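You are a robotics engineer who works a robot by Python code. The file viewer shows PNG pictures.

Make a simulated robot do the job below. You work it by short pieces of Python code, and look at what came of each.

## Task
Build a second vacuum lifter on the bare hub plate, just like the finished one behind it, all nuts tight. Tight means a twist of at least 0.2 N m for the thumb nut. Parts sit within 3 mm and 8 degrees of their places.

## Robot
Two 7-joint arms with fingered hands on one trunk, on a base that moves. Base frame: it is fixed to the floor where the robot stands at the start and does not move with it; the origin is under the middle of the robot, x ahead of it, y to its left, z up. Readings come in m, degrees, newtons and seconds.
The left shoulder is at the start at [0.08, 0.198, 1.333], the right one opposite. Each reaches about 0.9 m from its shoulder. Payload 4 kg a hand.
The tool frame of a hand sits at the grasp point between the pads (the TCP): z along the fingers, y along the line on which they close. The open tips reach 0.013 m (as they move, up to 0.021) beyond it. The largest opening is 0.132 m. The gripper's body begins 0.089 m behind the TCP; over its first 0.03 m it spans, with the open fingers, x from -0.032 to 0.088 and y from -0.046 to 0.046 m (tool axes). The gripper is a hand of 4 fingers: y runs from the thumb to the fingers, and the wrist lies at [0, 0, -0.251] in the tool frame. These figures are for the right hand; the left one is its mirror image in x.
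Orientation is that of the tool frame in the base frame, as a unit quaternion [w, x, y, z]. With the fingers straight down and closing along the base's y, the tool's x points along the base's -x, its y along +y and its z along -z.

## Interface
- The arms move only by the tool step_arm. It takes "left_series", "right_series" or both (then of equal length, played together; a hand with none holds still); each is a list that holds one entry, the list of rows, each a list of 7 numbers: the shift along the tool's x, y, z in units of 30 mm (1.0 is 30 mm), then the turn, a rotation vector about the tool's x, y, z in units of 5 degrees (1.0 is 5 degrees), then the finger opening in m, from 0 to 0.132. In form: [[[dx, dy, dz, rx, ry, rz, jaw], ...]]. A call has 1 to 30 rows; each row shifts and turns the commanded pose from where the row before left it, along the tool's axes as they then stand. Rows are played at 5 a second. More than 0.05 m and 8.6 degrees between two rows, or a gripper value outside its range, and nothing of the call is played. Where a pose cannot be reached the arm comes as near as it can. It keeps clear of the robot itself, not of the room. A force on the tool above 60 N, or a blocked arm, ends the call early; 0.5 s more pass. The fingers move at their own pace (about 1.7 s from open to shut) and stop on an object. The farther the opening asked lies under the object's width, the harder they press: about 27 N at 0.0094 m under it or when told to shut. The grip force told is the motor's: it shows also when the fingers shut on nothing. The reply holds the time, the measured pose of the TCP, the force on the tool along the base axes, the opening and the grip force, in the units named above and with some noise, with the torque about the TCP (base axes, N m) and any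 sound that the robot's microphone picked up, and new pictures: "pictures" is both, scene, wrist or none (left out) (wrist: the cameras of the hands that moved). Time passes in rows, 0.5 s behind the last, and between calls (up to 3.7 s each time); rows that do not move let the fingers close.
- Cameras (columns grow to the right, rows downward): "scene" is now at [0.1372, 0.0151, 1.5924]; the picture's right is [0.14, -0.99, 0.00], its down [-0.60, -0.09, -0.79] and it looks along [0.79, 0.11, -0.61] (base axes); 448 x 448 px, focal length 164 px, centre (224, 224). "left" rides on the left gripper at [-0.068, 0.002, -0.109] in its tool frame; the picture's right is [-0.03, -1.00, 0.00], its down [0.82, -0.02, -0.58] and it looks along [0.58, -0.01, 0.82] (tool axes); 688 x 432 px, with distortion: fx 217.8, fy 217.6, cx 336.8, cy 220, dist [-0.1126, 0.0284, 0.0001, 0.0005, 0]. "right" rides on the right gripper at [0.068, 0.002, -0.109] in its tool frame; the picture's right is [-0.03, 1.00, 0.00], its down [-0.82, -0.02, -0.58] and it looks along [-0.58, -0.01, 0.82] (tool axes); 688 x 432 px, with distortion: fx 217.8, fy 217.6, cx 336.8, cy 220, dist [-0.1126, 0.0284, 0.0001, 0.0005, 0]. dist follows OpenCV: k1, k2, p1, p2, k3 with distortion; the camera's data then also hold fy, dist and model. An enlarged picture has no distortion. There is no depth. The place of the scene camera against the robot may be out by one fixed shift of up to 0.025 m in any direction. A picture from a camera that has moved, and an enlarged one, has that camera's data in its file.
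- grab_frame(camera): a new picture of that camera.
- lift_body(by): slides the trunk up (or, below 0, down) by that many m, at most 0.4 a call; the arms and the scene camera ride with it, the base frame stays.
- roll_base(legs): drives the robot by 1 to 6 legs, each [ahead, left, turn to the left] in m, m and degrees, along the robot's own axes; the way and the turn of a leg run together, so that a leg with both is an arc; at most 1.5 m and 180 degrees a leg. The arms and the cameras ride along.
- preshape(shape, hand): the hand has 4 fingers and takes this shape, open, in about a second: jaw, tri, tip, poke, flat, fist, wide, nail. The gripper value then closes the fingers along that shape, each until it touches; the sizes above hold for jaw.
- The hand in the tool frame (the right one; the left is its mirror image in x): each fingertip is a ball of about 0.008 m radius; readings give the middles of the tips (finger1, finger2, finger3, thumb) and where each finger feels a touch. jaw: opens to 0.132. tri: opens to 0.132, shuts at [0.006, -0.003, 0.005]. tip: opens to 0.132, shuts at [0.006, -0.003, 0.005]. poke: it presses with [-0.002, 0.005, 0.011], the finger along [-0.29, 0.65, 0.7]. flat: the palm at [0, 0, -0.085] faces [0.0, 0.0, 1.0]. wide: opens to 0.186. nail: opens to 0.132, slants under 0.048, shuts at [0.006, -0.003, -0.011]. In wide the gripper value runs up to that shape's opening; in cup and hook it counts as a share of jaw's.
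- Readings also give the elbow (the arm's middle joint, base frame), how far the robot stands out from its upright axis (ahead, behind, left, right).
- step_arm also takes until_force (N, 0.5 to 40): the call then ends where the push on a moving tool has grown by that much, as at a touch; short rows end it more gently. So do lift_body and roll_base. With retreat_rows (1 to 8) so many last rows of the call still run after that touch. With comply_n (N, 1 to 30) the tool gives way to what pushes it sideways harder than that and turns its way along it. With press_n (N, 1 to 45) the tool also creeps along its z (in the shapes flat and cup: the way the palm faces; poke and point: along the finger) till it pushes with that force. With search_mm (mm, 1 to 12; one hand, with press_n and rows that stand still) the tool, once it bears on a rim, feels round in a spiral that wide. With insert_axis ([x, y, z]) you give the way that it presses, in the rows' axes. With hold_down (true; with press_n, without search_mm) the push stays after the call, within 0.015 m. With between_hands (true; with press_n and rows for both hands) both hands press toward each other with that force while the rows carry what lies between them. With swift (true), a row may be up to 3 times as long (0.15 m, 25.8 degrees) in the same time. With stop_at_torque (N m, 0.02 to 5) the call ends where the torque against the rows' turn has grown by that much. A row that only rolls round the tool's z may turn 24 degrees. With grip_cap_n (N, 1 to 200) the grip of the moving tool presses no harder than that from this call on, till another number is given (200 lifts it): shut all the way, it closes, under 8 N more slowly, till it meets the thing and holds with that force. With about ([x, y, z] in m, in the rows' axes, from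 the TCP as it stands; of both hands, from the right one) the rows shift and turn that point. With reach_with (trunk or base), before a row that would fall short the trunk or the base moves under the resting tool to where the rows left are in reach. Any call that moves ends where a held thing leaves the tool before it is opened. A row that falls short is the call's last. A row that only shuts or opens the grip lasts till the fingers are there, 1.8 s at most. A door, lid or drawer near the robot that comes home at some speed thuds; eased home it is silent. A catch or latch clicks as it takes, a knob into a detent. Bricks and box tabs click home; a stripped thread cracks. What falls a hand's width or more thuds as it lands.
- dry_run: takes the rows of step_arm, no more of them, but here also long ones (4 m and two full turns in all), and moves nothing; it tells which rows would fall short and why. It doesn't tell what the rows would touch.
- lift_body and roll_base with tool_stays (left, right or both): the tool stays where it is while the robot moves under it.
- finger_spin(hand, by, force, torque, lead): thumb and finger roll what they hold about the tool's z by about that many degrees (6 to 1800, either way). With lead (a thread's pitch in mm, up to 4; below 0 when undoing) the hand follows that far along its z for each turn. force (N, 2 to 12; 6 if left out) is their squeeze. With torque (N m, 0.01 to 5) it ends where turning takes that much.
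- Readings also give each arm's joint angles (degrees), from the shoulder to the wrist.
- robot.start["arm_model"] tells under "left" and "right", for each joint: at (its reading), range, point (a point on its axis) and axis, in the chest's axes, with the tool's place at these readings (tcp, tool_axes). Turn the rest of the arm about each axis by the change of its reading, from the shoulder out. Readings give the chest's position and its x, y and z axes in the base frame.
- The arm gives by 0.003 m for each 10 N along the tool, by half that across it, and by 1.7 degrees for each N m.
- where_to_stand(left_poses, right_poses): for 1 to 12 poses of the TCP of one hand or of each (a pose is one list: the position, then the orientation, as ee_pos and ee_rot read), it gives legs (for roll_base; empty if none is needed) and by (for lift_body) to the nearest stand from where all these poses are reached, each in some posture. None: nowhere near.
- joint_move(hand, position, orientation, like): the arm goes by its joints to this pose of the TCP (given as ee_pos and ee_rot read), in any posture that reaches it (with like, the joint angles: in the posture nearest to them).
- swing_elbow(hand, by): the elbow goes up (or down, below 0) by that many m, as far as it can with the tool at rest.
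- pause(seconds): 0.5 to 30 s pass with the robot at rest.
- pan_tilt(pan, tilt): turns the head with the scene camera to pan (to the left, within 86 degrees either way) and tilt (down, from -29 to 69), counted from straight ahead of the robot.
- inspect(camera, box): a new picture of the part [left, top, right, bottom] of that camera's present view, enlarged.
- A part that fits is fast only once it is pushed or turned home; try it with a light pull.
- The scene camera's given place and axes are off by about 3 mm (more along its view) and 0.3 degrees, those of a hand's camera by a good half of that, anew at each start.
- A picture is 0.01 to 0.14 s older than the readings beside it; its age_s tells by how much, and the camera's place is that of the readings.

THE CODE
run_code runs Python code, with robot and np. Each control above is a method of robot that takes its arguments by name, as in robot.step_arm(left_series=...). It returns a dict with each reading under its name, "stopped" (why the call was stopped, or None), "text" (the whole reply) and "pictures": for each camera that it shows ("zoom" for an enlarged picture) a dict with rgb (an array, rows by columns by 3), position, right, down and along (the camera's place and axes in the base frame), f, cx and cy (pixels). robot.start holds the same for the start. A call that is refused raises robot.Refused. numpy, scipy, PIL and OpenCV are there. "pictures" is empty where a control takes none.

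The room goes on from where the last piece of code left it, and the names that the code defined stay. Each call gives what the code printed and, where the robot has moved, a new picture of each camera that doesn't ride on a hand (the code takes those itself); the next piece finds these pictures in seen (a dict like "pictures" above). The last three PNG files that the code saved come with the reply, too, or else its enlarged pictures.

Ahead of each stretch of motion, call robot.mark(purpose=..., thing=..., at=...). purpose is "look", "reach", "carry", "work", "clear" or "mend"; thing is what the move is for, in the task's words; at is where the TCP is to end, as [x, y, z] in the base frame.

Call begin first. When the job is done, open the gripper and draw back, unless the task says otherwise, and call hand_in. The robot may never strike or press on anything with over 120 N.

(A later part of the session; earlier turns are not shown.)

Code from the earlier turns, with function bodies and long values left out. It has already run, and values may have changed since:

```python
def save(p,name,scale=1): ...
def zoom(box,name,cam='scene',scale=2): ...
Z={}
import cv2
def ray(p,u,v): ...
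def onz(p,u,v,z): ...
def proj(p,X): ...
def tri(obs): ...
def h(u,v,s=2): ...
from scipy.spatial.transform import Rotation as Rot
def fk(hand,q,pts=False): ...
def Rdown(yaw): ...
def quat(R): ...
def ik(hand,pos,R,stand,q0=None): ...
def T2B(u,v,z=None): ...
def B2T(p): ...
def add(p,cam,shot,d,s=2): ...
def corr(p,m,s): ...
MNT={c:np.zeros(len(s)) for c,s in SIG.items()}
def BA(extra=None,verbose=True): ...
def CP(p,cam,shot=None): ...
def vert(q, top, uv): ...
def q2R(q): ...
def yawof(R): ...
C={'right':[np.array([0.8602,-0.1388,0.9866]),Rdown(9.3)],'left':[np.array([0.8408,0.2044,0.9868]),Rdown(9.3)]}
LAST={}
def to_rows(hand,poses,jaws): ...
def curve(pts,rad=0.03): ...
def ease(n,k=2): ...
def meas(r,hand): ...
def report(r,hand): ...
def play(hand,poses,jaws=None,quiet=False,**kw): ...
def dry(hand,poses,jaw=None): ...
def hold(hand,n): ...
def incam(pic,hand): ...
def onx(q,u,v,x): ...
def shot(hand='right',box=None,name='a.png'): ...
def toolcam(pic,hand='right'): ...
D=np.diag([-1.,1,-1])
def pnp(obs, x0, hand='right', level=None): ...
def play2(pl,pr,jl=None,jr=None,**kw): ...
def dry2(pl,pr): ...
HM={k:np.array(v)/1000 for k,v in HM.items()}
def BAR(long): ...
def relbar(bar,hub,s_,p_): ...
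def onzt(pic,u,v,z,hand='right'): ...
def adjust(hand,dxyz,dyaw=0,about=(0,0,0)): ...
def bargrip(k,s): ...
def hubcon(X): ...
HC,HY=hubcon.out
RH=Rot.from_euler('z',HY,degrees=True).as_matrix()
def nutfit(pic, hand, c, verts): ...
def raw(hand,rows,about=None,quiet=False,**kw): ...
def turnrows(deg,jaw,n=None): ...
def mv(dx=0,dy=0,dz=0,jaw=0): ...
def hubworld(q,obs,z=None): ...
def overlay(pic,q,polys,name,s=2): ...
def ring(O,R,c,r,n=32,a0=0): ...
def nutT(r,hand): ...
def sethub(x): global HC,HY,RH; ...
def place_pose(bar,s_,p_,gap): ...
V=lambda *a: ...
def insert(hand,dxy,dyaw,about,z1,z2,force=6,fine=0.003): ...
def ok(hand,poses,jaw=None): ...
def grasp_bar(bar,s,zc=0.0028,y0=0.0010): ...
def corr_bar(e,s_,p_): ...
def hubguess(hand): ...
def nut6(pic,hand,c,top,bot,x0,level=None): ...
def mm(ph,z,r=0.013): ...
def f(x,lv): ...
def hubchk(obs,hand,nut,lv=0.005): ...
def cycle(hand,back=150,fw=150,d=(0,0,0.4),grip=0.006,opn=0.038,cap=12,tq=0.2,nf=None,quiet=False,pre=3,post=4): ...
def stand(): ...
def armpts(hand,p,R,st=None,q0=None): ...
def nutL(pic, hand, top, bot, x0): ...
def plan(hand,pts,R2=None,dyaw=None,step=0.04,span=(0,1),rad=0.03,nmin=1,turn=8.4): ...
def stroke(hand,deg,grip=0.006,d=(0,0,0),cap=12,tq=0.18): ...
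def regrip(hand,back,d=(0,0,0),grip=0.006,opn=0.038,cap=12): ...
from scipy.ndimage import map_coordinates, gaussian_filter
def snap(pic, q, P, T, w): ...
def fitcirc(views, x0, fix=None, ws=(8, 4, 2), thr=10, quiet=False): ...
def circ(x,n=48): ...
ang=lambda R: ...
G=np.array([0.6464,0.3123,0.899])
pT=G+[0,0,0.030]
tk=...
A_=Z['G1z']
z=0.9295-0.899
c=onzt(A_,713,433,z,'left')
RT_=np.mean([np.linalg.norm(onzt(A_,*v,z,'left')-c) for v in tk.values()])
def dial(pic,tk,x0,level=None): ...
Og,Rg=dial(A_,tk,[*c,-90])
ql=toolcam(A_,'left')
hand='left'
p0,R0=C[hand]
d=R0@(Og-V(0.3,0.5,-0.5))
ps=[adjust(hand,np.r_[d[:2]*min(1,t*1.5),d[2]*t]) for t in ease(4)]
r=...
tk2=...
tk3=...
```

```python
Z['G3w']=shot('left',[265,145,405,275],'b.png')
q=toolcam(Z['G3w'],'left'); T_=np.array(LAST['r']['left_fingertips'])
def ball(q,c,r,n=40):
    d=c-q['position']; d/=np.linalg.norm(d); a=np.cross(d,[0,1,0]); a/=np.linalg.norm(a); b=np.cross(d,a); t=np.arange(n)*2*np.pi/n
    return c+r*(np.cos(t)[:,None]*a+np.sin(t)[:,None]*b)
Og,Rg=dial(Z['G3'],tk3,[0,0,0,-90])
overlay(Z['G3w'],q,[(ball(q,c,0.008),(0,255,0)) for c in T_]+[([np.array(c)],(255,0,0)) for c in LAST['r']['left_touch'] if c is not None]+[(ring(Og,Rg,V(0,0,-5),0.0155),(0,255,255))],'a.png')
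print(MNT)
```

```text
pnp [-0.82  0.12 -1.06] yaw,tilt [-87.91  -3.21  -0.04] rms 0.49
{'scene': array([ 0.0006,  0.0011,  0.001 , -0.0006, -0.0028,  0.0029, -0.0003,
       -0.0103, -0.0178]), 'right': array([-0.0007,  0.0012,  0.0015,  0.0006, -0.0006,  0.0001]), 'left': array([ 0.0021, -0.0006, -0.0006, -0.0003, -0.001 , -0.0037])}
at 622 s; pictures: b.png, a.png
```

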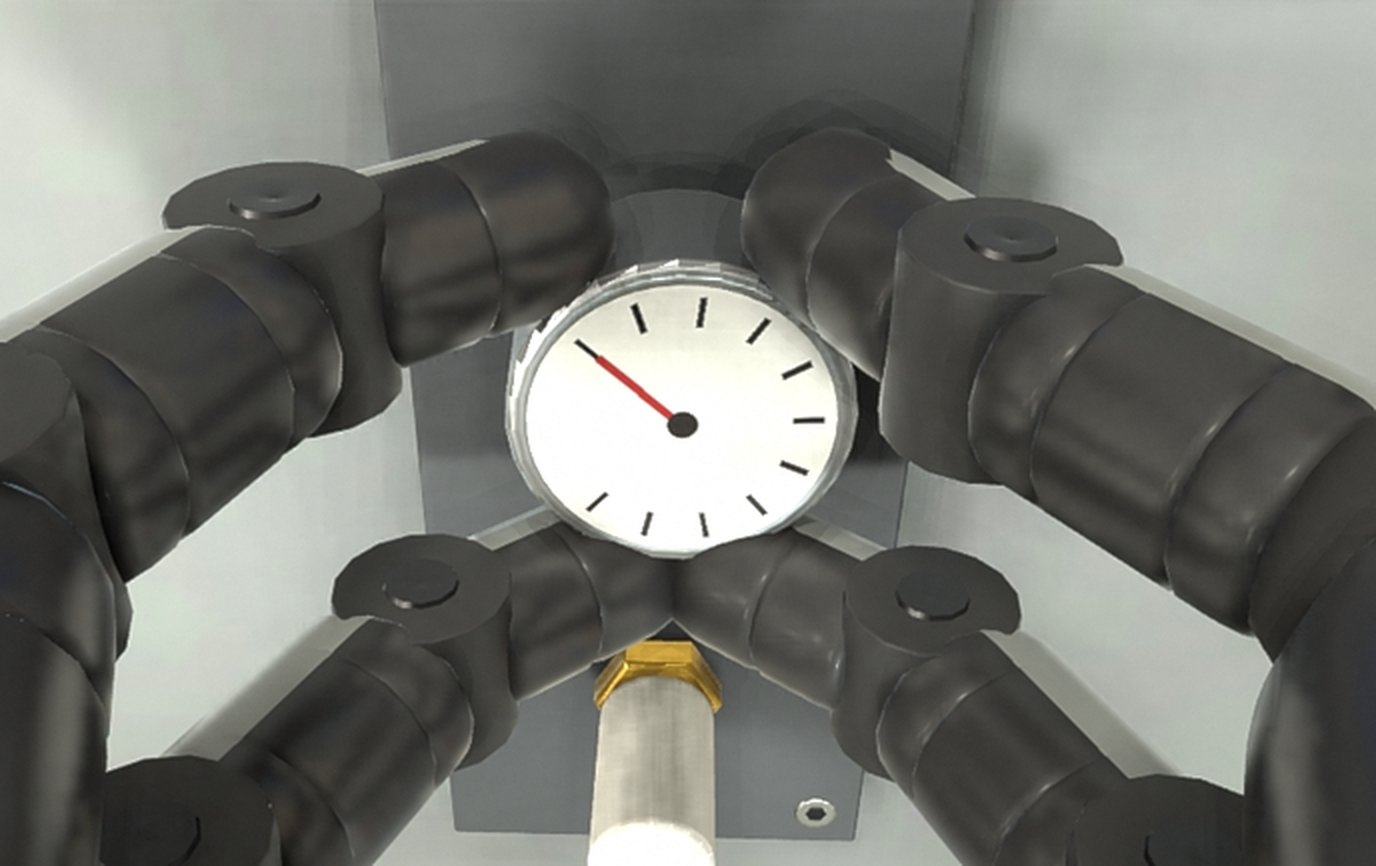

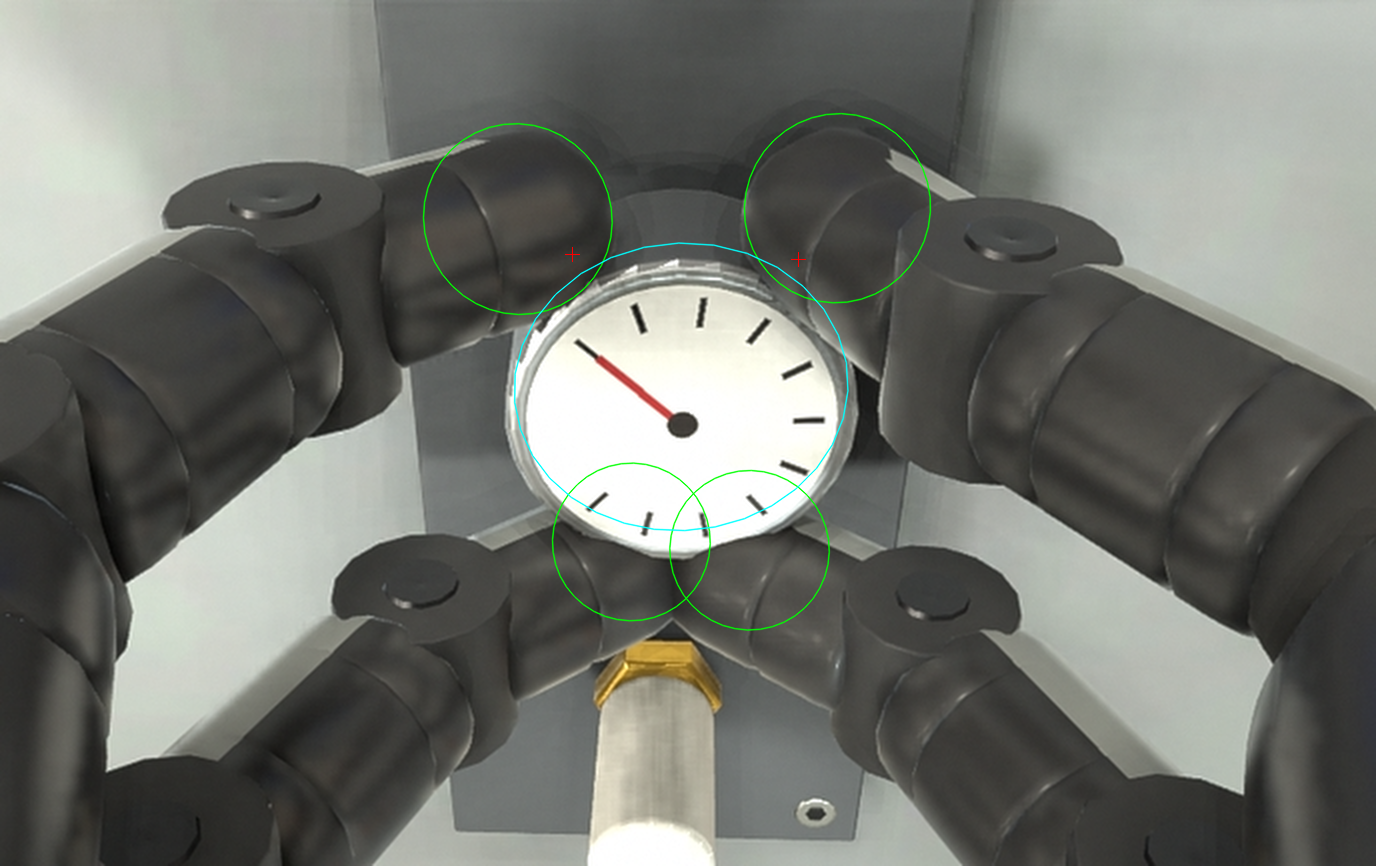

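```python
r=raw('left',mv(dx=-1.5,dy=0.5,jaw=0.0)+mv(jaw=0.0)*2,grip_cap_n=18)
Z['G4']=shot('left',[285,170,385,250],'a.png')
```

```text
t=622.6 left pos [0.6482 0.3119 0.8987] d(mm) [-0.2  0.8  1.1] yaw 98.60 drot [-0.25  0.06 -0.  ] F [1.3, -2.4, -0.1] T [-0.08, -0.03, 0.03] open 0.0081 grip 17.7 stopped None
    left_mean force: [0.73, -2.06, 0.01]
    left_fingertips: [[-0.0181, 0.0131, 0.0042], [0.0178, 0.0067, 0.004], [0.0173, -0.0052, 0.0038], [-0.0189, -0.0111, 0.004]]
    left_touch: [[-0.0142, 0.0114, 0.0041], -, -, [-0.0143, -0.0073, 0.0048]]
    left_joint angles: [29.4, -19.8, 33.1, 93.0, 129.7, 135.1, -80.5]
    left joints allow a turn about the tool's z of: [100.0, -260.0]
    chest position: [0.352, -0.0943, 1.4134]
at 623 s; pictures: scene, a.png
```

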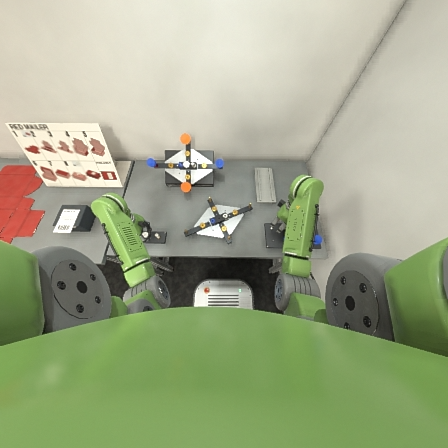

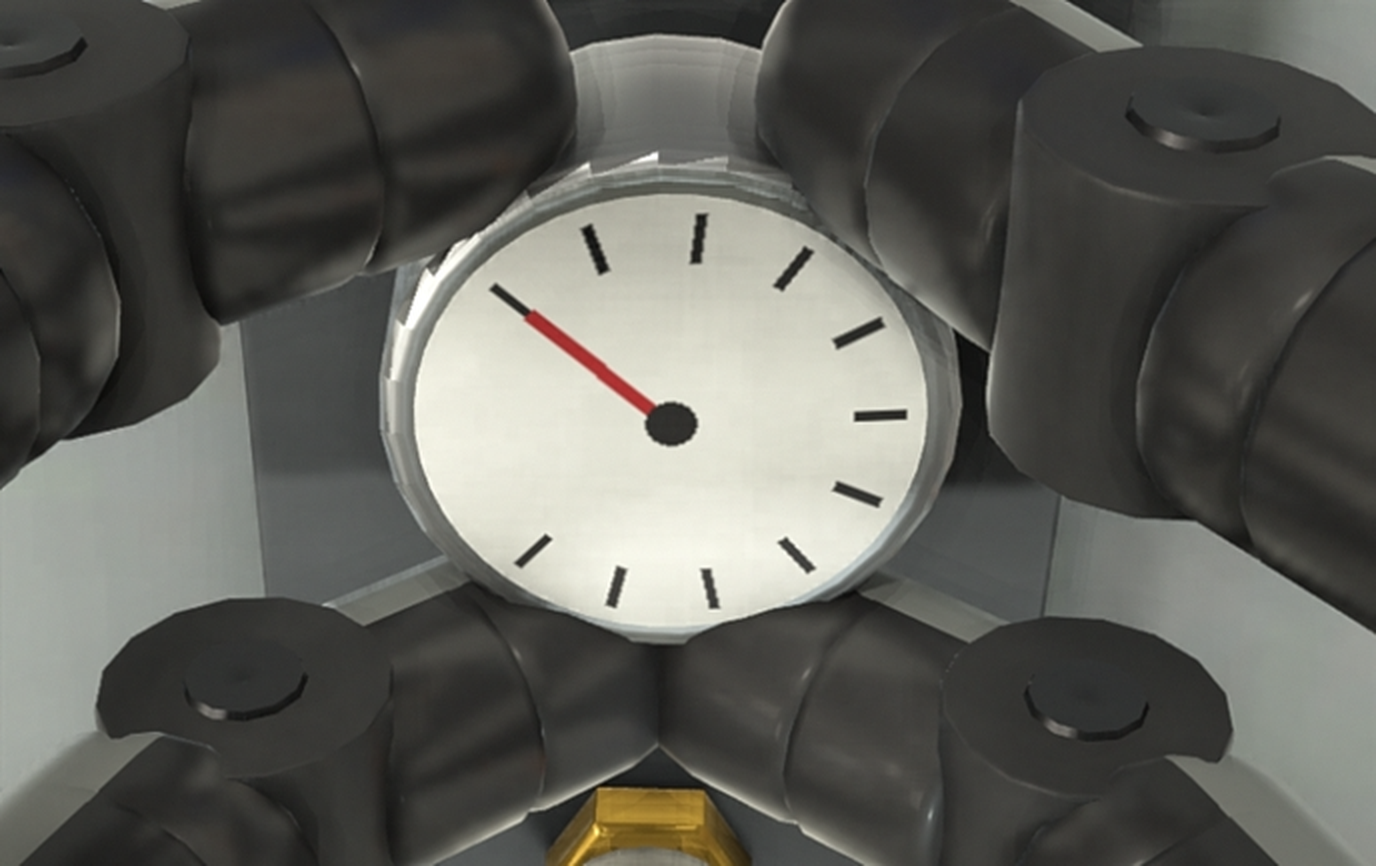

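```python
p0,R0=C['left']; p1=p0+R0@V(1.0,-0.3,0)
RT=Rdown(HY+90-2.5); pT=HC+[0,0,0.022+0.040+0.008]
robot.mark(purpose='carry',thing='gauge',at=[float(x) for x in HC+[0,0,0.022+0.024]])
r=play('left',[(p1+[0,0,z],R0) for z in (0.002,0.006,0.012,0.020)],0.0)
Z['G5']=shot('left',[285,170,385,250],'a.png')
Z['S21']=zoom([132,222,162,247],'b.png')
```

```text
t=623.9 left pos [0.6483 0.3135 0.9165] d(mm) [-0.5  3.3 -1.1] yaw 98.60 drot [-0.09  0.07 -0.  ] F [0.7, 1.0, 0.2] T [0.02, 0.0, 0.01] open 0.0084 grip 12.6 stopped None
    left_fingertips: [[-0.0181, 0.0131, 0.0042], [0.0178, 0.0067, 0.004], [0.0173, -0.0052, 0.0038], [-0.0191, -0.0123, 0.0041]]
    left_touch: [[-0.0144, 0.0097, 0.005], -, -, [-0.0152, -0.0081, 0.0033]]
    left_joint angles: [29.2, -21.2, 36.8, 93.4, 126.0, 140.1, -83.9]
    left joints allow a turn about the tool's z of: [100.0, -260.0]
    chest position: [0.3518, -0.0938, 1.4134]
at 624 s; pictures: scene, a.png, b.png
```

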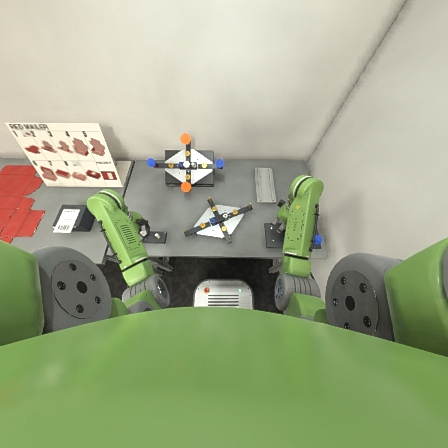

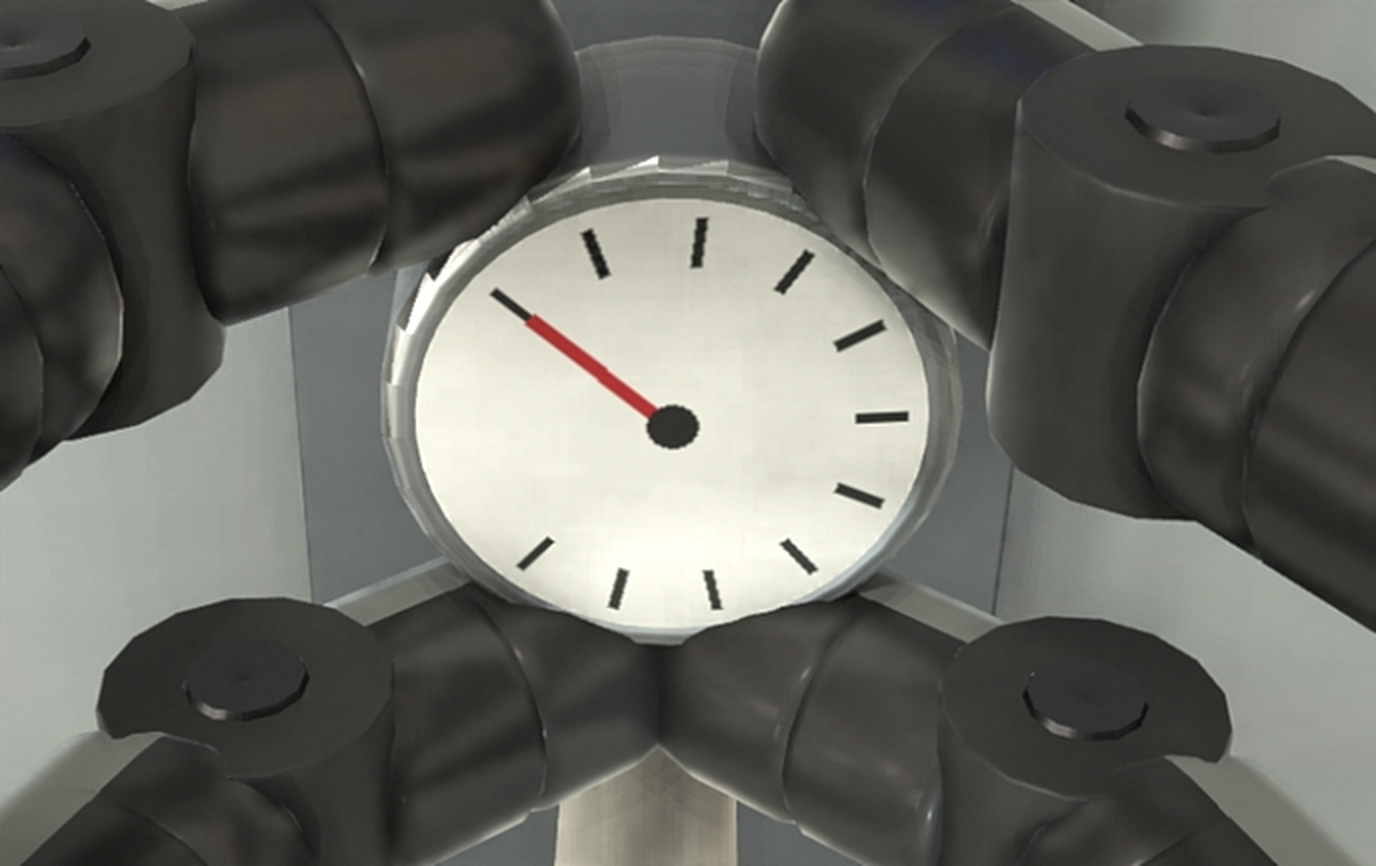

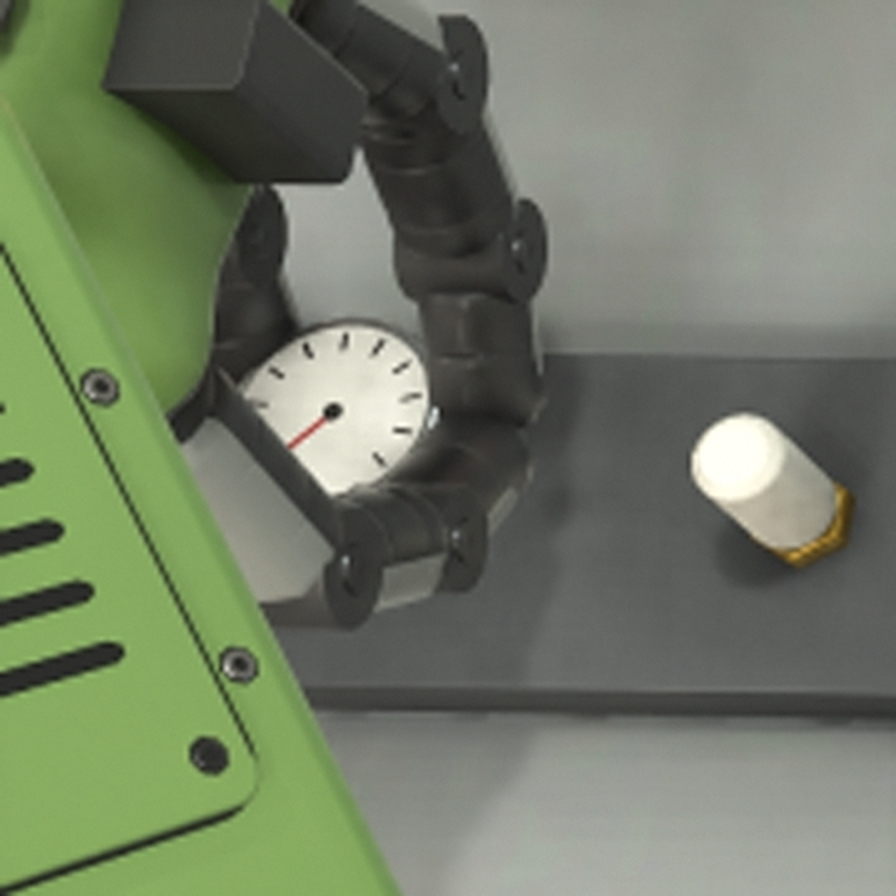

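```python
from scipy import ndimage as ndi
def dialauto(pic,O,R,rt=0.01155,show=True,level=None):
    q=toolcam(pic,'left'); g=pic['rgb'].astype(float).max(2); obs=[]
    yy,xx=np.mgrid[:g.shape[0],:g.shape[1]]
    for it in range(2):
        obs=[]
        for a in range(108,-136,-27):
            u=np.array([np.cos(np.radians(a)),np.sin(np.radians(a)),0]); v=np.array([-u[1],u[0],0])
            poly=proj(q,O+np.array([u*(rt+i*0.0021)+v*j*0.0013 for i,j in ((-1,-1),(1,-1),(1,1),(-1,1))])@R.T)
            m=np.zeros(g.shape,np.uint8); cv2.fillPoly(m,[np.round(poly).astype(np.int32)],1); m=m>0
            if m.sum()<10: continue
            bg=np.percentile(g[m],75); w=np.clip((bg-g)/bg-0.25,0,0.4)*m
            if w.sum()<2: continue
            cu,cv_=(w*xx).sum()/w.sum(),(w*yy).sum()/w.sum(); obs.append((pic,u*rt,(cu+.5)*2-.5,(cv_+.5)*2-.5))
        A=D.T@R; 
        import io,contextlib
        with contextlib.redirect_stdout(io.StringIO() if it==0 or not show else __import__('sys').stdout):
            O,R=pnp(obs,[*O,np.degrees(np.arctan2(A[1,0],A[0,0]))],'left',level)
    return O,R
Ry=lambda y:D@Rot.from_euler('z',y,degrees=True).as_matrix()
for k,O_,y in (('G1z',V(3.2,-1.7,30.8),-90.7),('G2',V(-.9,2.25,.2),-90.6),('G3',V(-.8,.1,-1),-87.5),('G4',V(-.5,.5,-1),-87),('G5',V(-.4,.4,-1),-87)):
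    print(k,end=' '); Og,Rg=dialauto(Z[k],O_,Ry(y))
print('stem tip',(Og+Rg@V(0,0,-34))*1000)
```

```text
G1z pnp [ 3.55 -1.69 31.49] yaw,tilt [-90.61  -0.78  -0.11] rms 0.22
G2 pnp [-0.36  2.35  1.16] yaw,tilt [-90.65  -0.92  -0.18] rms 0.23
G3 pnp [-0.42  0.2  -0.43] yaw,tilt [-87.85  -3.49  -0.35] rms 0.23
G4 pnp [-0.23  0.59 -0.86] yaw,tilt [-86.87  -2.51  -0.26] rms 0.23
G5 pnp [-0.12  0.5  -0.98] yaw,tilt [-86.61  -2.59  -0.85] rms 0.23
stem tip [-0.6273  2.0438 32.9827]
at 624 s; pictures: none, as the robot has not moved
```

```python
def Rfit(yaw,tx,ty): return Rot.from_rotvec(np.radians([tx,ty,0])).as_matrix()@Ry(yaw)
Rg=Rfit(-86.6,-2.3,-0.75); RT=RH@Rg.T; pT=HC+[0,0,0.022+0.044]-RT@Og
p0=C['left'][0]
ps=plan('left',[np.r_[p0[:2],0.975],np.r_[pT[:2],0.975],pT],R2=RT,step=0.042,span=(0.1,0.85),rad=0.03)
print(yawof(RT),pT)
if ok('left',ps):
    r=play('left',ps+[ps[-1]]*2,0.0)
Z['G6']=shot('left',[285,170,385,250],'a.png')
Z['G6a']=shot('left',[230,30,450,200],'b.png')
Z['G6w']=shot('left',None,'c.png')
```

```text
119.96506336312044 [ 0.7858 -0.0076  0.9406]
t=626.9 left pos [ 0.7824 -0.0062  0.9382] d(mm) [-3.4  1.4 -2.4] yaw 119.86 drot [-0.12  0.03 -0.11] F [0.5, 0.2, 0.3] T [0.0, -0.02, 0.01] open 0.0084 grip 12.6 stopped None
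    left_mean force: [0.27, -0.02, -0.15]
    left_fingertips: [[-0.0181, 0.0131, 0.0042], [0.0178, 0.0067, 0.004], [0.0173, -0.0052, 0.0038], [-0.02, -0.0101, 0.0036]]
    left_touch: [[-0.0146, 0.0102, 0.0047], -, -, [-0.0158, -0.0077, 0.0037]]
    left_joint angles: [-27.3, 5.6, 12.1, 97.8, 117.4, 149.4, -13.9]
    left joints allow a turn about the tool's z of: [180.0, -190.0]
    chest position: [0.3521, -0.0948, 1.4077]
at 627 s; pictures: scene, a.png, b.png, c.png
```

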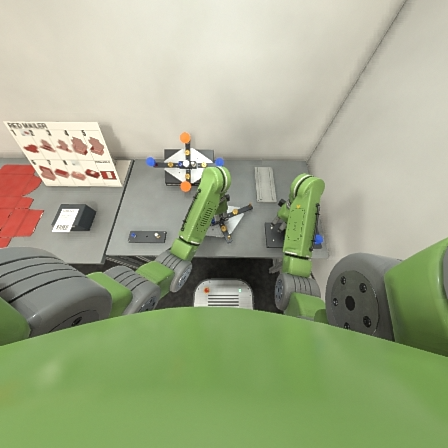

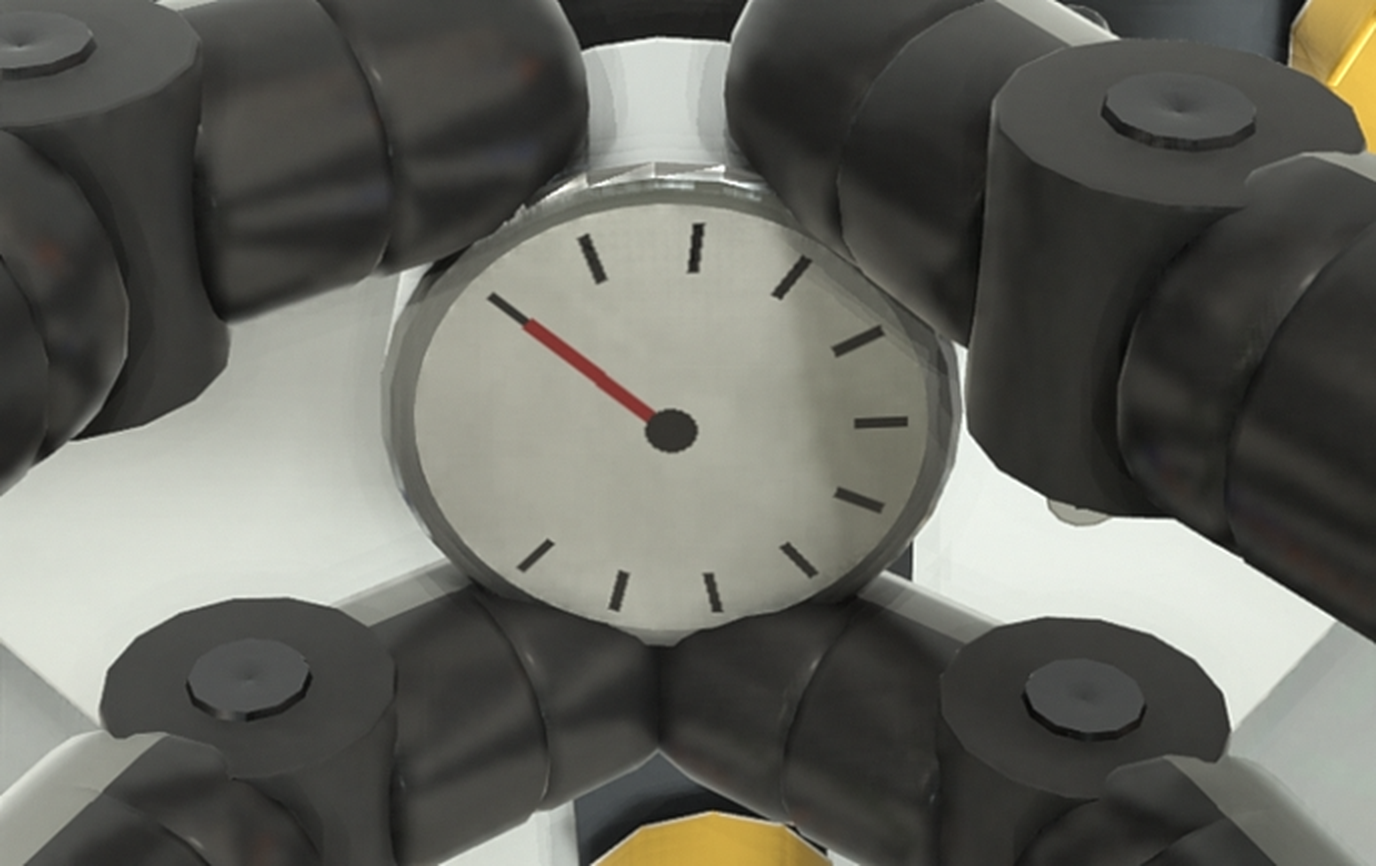

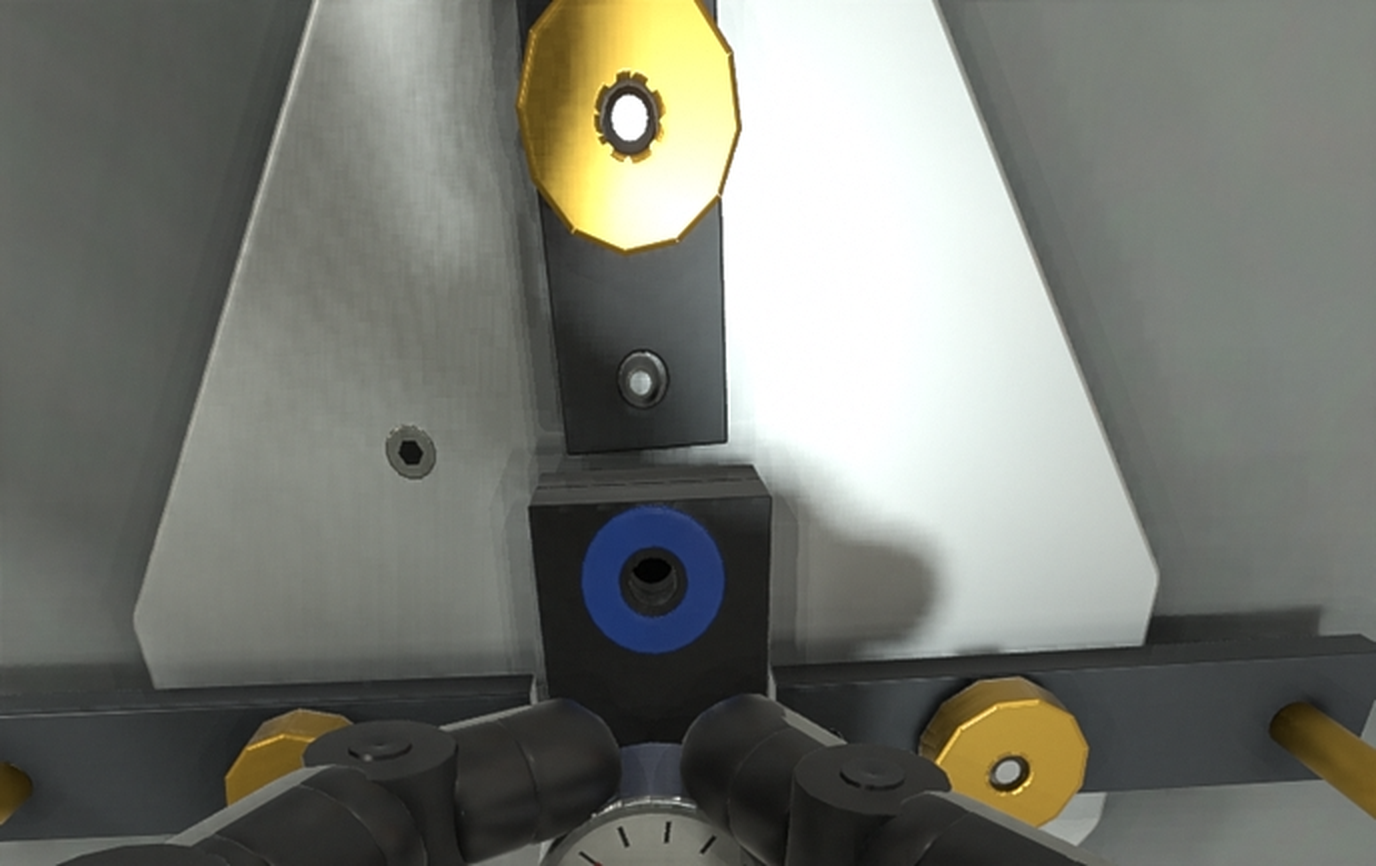

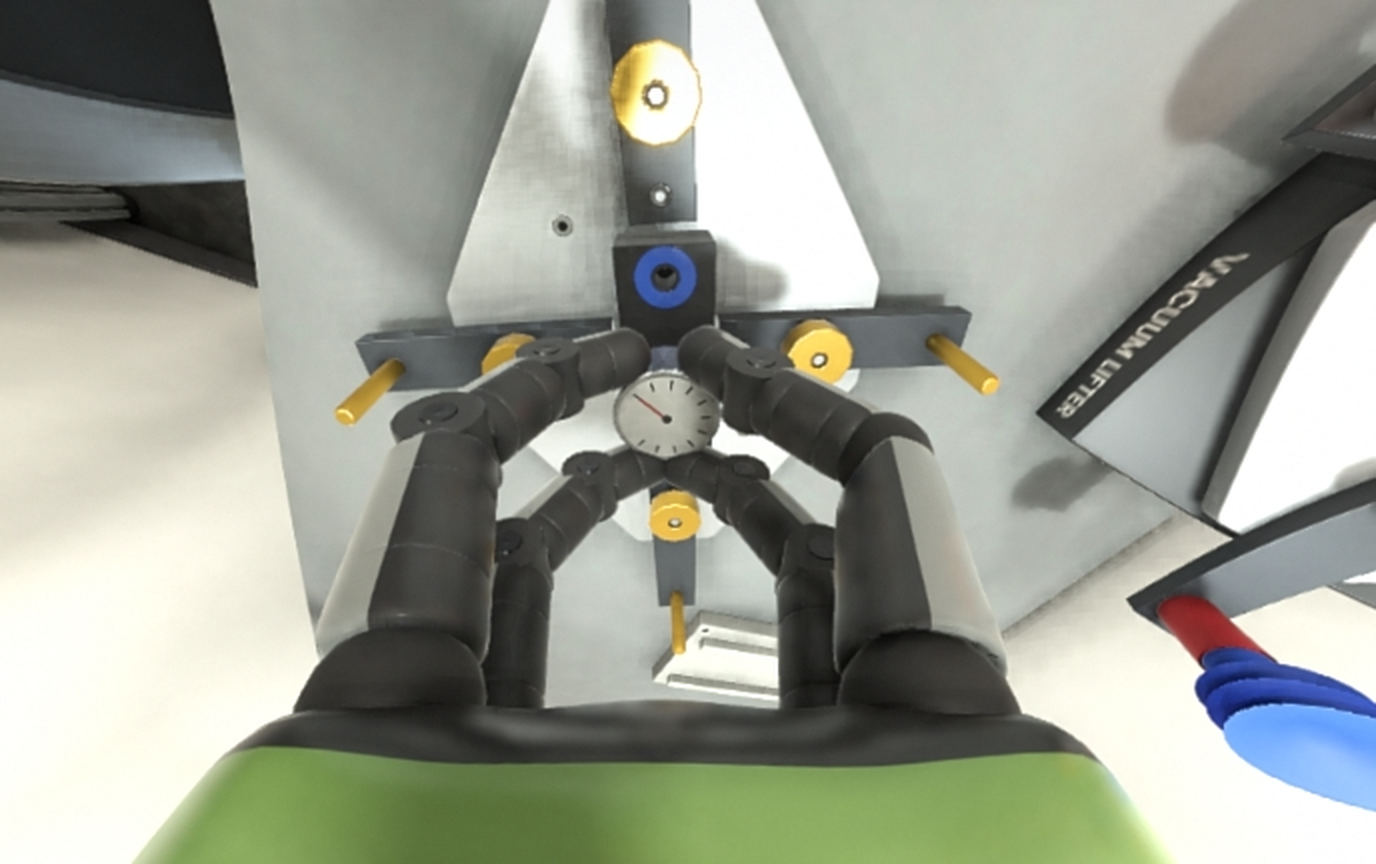

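```python
Og,Rg=dialauto(Z['G6'],Og,Rg)
A_=Z['G6a']; B_=Z['G6w']
HM['nl']=V(-17,44,22);HM['nr']=V(17,44,22);HM['blue']=V(0,33.3,22);HM['white']=V(0,-33.3,22);HM['mid']=V(0,0,22);HM['fl']=V(-17,-44,22);HM['fr']=V(17,-44,22)
O,Rh=hubchk([(A_,HM['sL'],629,118),(A_,HM['pL'],640,383),(A_,HM['scrF'],411,452),(A_,HM['sB'],1009,771),(A_,HM['nl'],529,505),(A_,HM['nr'],772,495),(A_,HM['blue'],653,581),(B_,HM['sR'],674,523)],'left',(0,0),None)
tip=Og+Rg@V(0,0,-34); print('tip in hub frame',Rh.T@(tip-O)*1000,'dial',Rh.T@(Og-O)*1000,np.degrees(Rot.from_matrix(Rh.T@Rg).as_rotvec()))
Z['W2']=shot('right',None,'a.png')
Z['S22']=zoom([205,200,245,240],'b.png')
```

```text
pnp [-0.31  0.52 -1.6 ] yaw,tilt [-86.41  -2.01  -1.34] rms 1.28
pnp [ 2.75  1.68 63.09] yaw,tilt [-86.53  -2.76  -0.51] rms 0.7
stud at bar top [ 2.84  1.19 53.11] hub world [ 0.7849 -0.009   0.8751] 33.3
tip in hub frame [-1.262   4.2129 30.6551] dial [-1.7353  3.7462 64.6486] [ 0.7855 -0.7985  0.1385]
at 627 s; pictures: a.png, b.png
```

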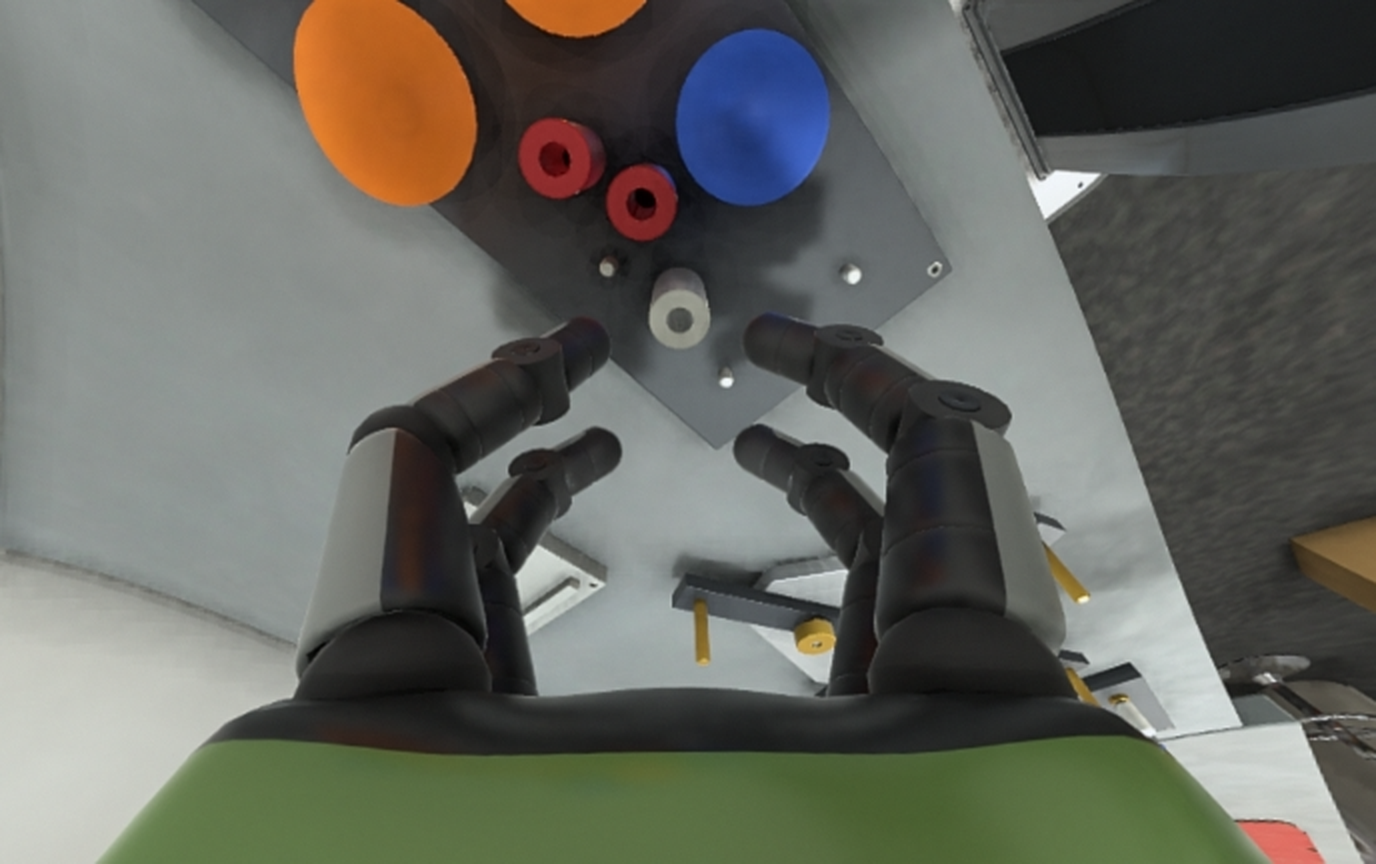

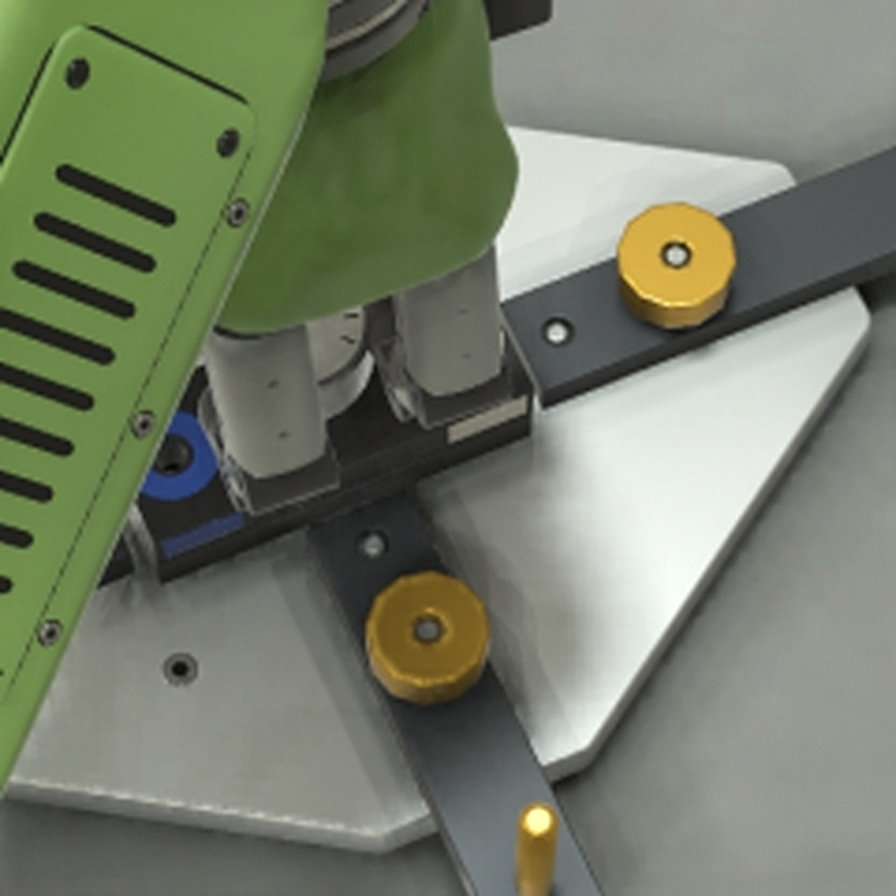

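```python
def dialauto(pic,O,R,rt=0.01155,level=None):
    import io,contextlib,sys
    q=toolcam(pic,'left'); g=gaussian_filter(pic['rgb'].astype(float).mean(2),0.6); bg=ndi.grey_closing(g,size=(13,13)); dk=(bg-g)/bg
    yy,xx=np.mgrid[:g.shape[0],:g.shape[1]]
    for it in range(3):
        obs=[]
        for a in range(108,-136,-27):
            u=np.array([np.cos(np.radians(a)),np.sin(np.radians(a)),0]); v=np.array([-u[1],u[0],0])
            poly=proj(q,O+np.array([u*(rt+i*0.002)+v*j*0.0012 for i,j in ((-1,-1),(1,-1),(1,1),(-1,1))])@R.T)
            m=np.zeros(g.shape,np.uint8); cv2.fillPoly(m,[np.round(poly).astype(np.int32)],1); m=m>0
            if m.sum()<10: continue
            t=dk/dk[m].max(); w=np.clip(t-0.3,0,0.4)*m
            cu,cv_=(w*xx).sum()/w.sum(),(w*yy).sum()/w.sum(); obs.append((pic,u*rt,(cu+.5)*2-.5,(cv_+.5)*2-.5))
        A=D.T@R
        with contextlib.redirect_stdout(io.StringIO() if it<2 else sys.stdout):
            O,R=pnp(obs,[*O,np.degrees(np.arctan2(A[1,0],A[0,0]))],'left',level)
    return O,R
dialauto(Z['G2'],V(-.36,2.35,1.16),Rfit(-90.6,-0.9,-0.2)); dialauto(Z['G5'],V(-.12,.5,-1),Rfit(-86.6,-2.6,-0.85))
Og,Rg=dialauto(Z['G6'],Og,Rg)
tip=Og+Rg@V(0,0,-34); print('tip in hub frame',Rh.T@(tip-O)*1000,'dial',Rh.T@(Og-O)*1000,np.degrees(Rot.from_matrix(Rh.T@Rg).as_rotvec()))
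overlay(Z['G6'],toolcam(Z['G6'],'left'),[(ring(Og,Rg,V(0,0,-16),0.0155),(0,255,255)),(ring(Og,Rg,V(0,0,-0.5),0.0157),(0,255,0))],'a.png')
O2,R2=dialauto(Z['G2'],V(-.36,2.35,1.16),Rfit(-90.6,-0.9,-0.2))
overlay(Z['G2'],toolcam(Z['G2'],'left'),[(ring(O2,R2,V(0,0,-16),0.0155),(0,255,255)),(ring(O2,R2,V(0,0,-0.5),0.0157),(0,255,0))],'b.png')
```

```text
pnp [-0.34  2.35  1.19] yaw,tilt [-90.64  -0.9   -0.21] rms 0.23
pnp [-0.05  0.5  -0.86] yaw,tilt [-86.59  -2.53  -0.87] rms 0.22
pnp [ 0.15  0.58 -0.95] yaw,tilt [-86.1   -1.22  -1.53] rms 0.22
tip in hub frame [-0.8369  3.8337 30.0193] dial [-1.7852  3.2813 64.0016] [ 0.9246 -1.602   0.4621]
pnp [-0.34  2.35  1.19] yaw,tilt [-90.64  -0.9   -0.21] rms 0.23
at 627 s; pictures: a.png, b.png
```

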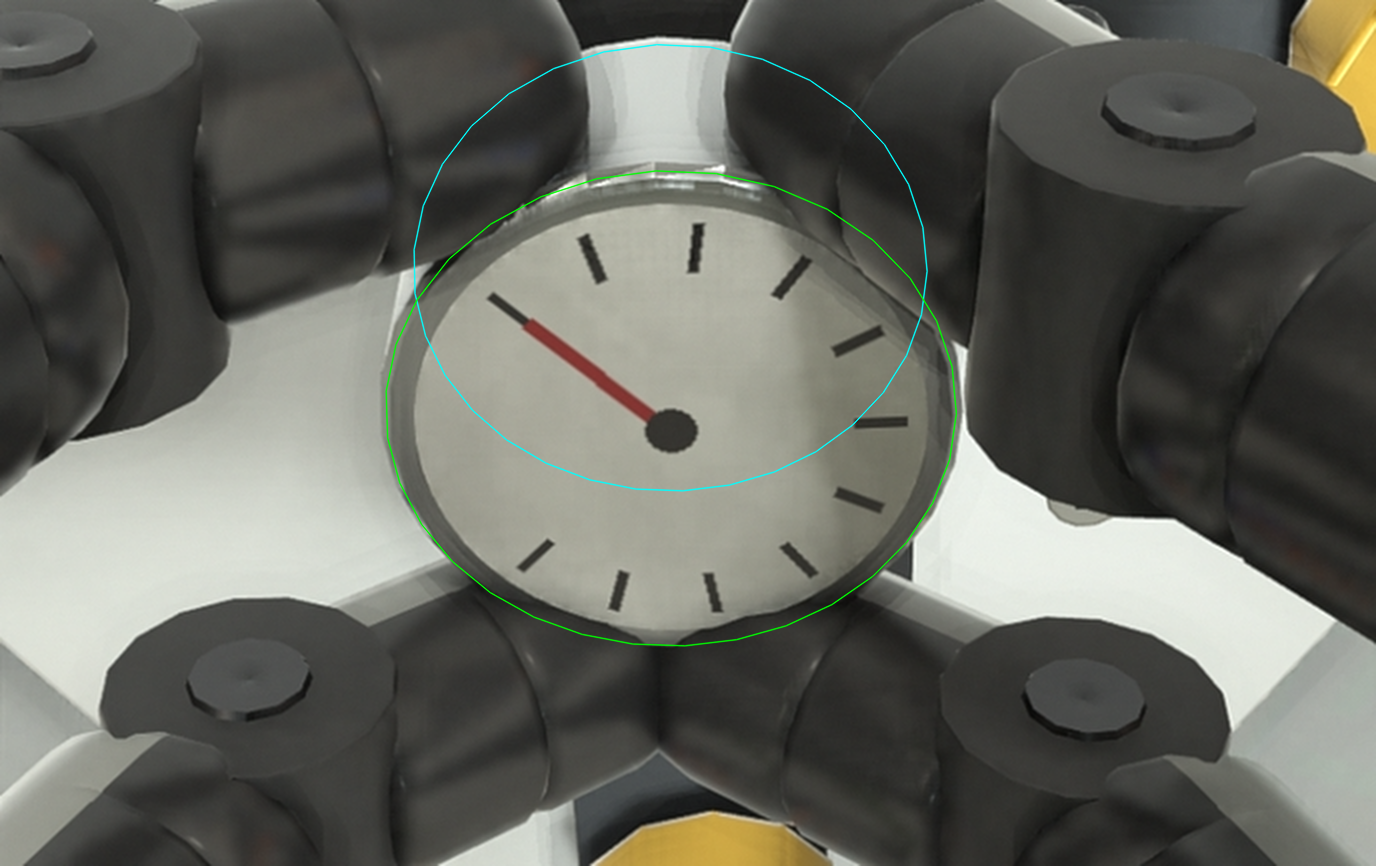

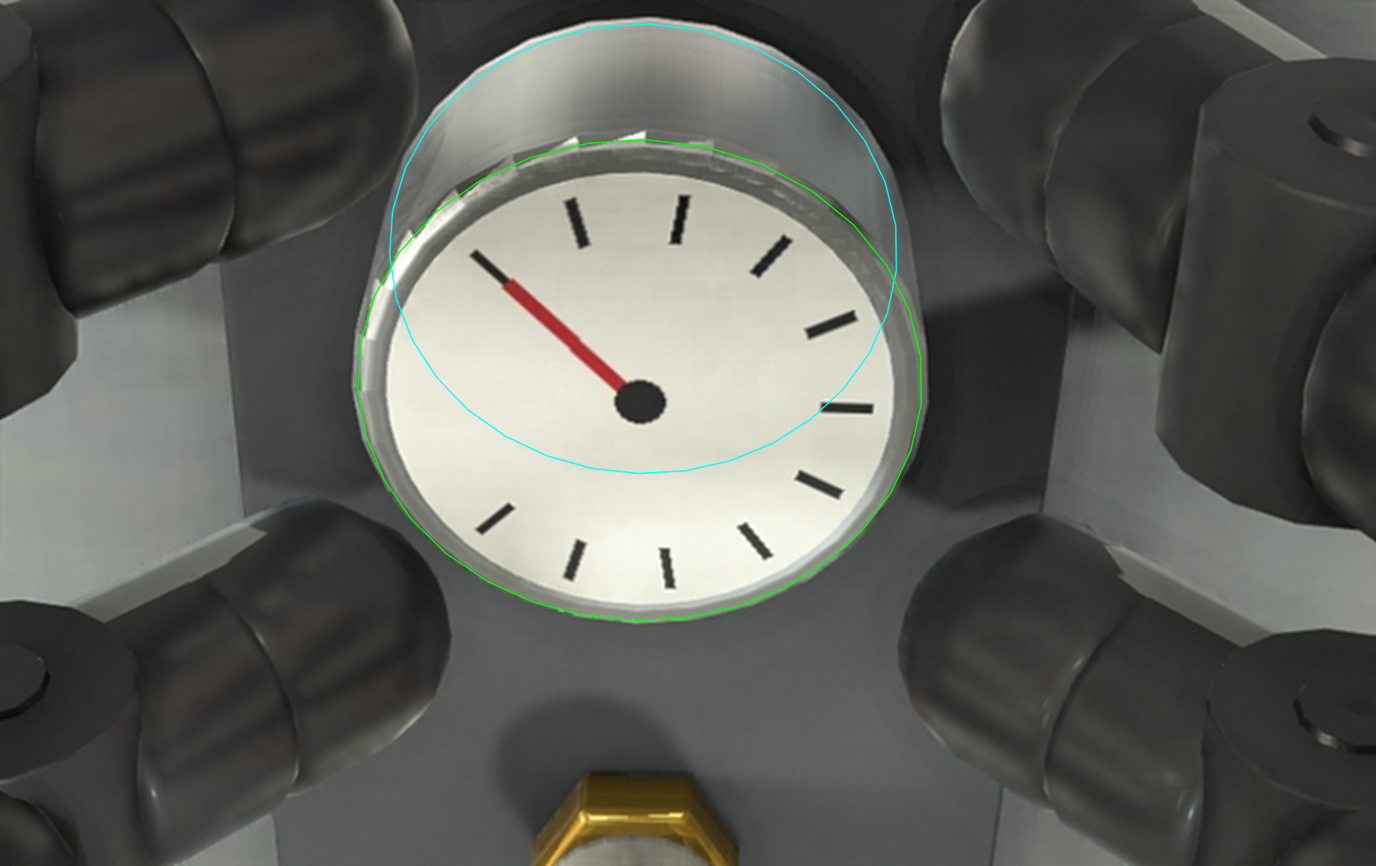

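```python
def seatpose(hand,Op,Rp,Ot,Rt):
    p,R=C[hand]; dR=Rt@Rp.T; return p+R@(Ot-dR@Op),R@dR
def lower(hand,pS,RS,h1,over,force,fine=0.0025,jaw=None,n=None,**kw):
    # glide to h1 above the seat, then straight down to 'over' below it, till the force rises
    p,R=C[hand]; p1=pS+[0,0,h1]; rv=Rot.from_matrix(RS@R.T).as_rotvec()
    n=n or max(2,int(np.ceil(np.linalg.norm(p1-p)/0.003)))
    ps=[(p+(p1-p)*t,Rot.from_rotvec(rv*t).as_matrix()@R) for t in ease(n,1)]
    m=int(np.ceil((h1+over)/fine)); ps+=[(p1-[0,0,(h1+over)*(i+1)/m],RS) for i in range(m)]
    z0=LAST['r'][hand+'_ee_pos'][2]
    r=play(hand,ps+[ps[-1]],jaw,until_force=force,**kw)
    print('went down',round((z0-r[hand+'_ee_pos'][2])*1000,1),'of',round((p[2]-pS[2])*1000,1))
    if r['stopped']: C[hand]=[np.r_[pS[:2],r[hand+'_ee_pos'][2]],RS]
    return r
pS,RS=seatpose('left',Og,Rg,O+Rh@V(0,0,46.3),Rh); print(pS-C['left'][0])
r=lower('left',pS,RS,0.0155,0.002,4,n=3)
Z['G7']=shot('left',[285,170,385,250],'a.png')
Z['G7a']=shot('left',[230,30,450,200],'b.png')
```

```text
[ 0.0032 -0.0019 -0.0177]
t=629.3 left pos [ 0.7885 -0.0088  0.9302] d(mm) [-0.5  0.8  9.3] yaw 119.34 drot [ 0.01  0.23 -0.19] F [-0.3, 0.0, -0.9] T [0.01, 0.02, 0.0] open 0.0082 grip 15.4 stopped stopped in row 9 (left hand): the force on the tool changed by as much as was asked; the commanded pose now lies on the row's line, as far along as the tool got
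    left_fingertips: [[-0.0181, 0.0131, 0.0042], [0.0177, 0.0054, 0.0032], [0.0188, -0.0065, 0.0023], [-0.02, -0.0101, 0.0036]]
    left_touch: [[-0.0132, 0.0102, 0.0058], -, -, [-0.0151, -0.008, 0.0039]]
    left_joint angles: [-26.2, 7.3, 10.2, 96.3, 121.7, 146.5, -12.3]
    left joints allow a turn about the tool's z of: [170.0, -180.0]
    chest position: [0.3517, -0.0958, 1.4072]
    stopped in row 9 (left hand): the force on the tool changed by as much as was asked; the commanded pose now lies on the row's line, as far along as the tool got
went down 8.0 of 17.7
at 629 s; pictures: scene, a.png, b.png
```

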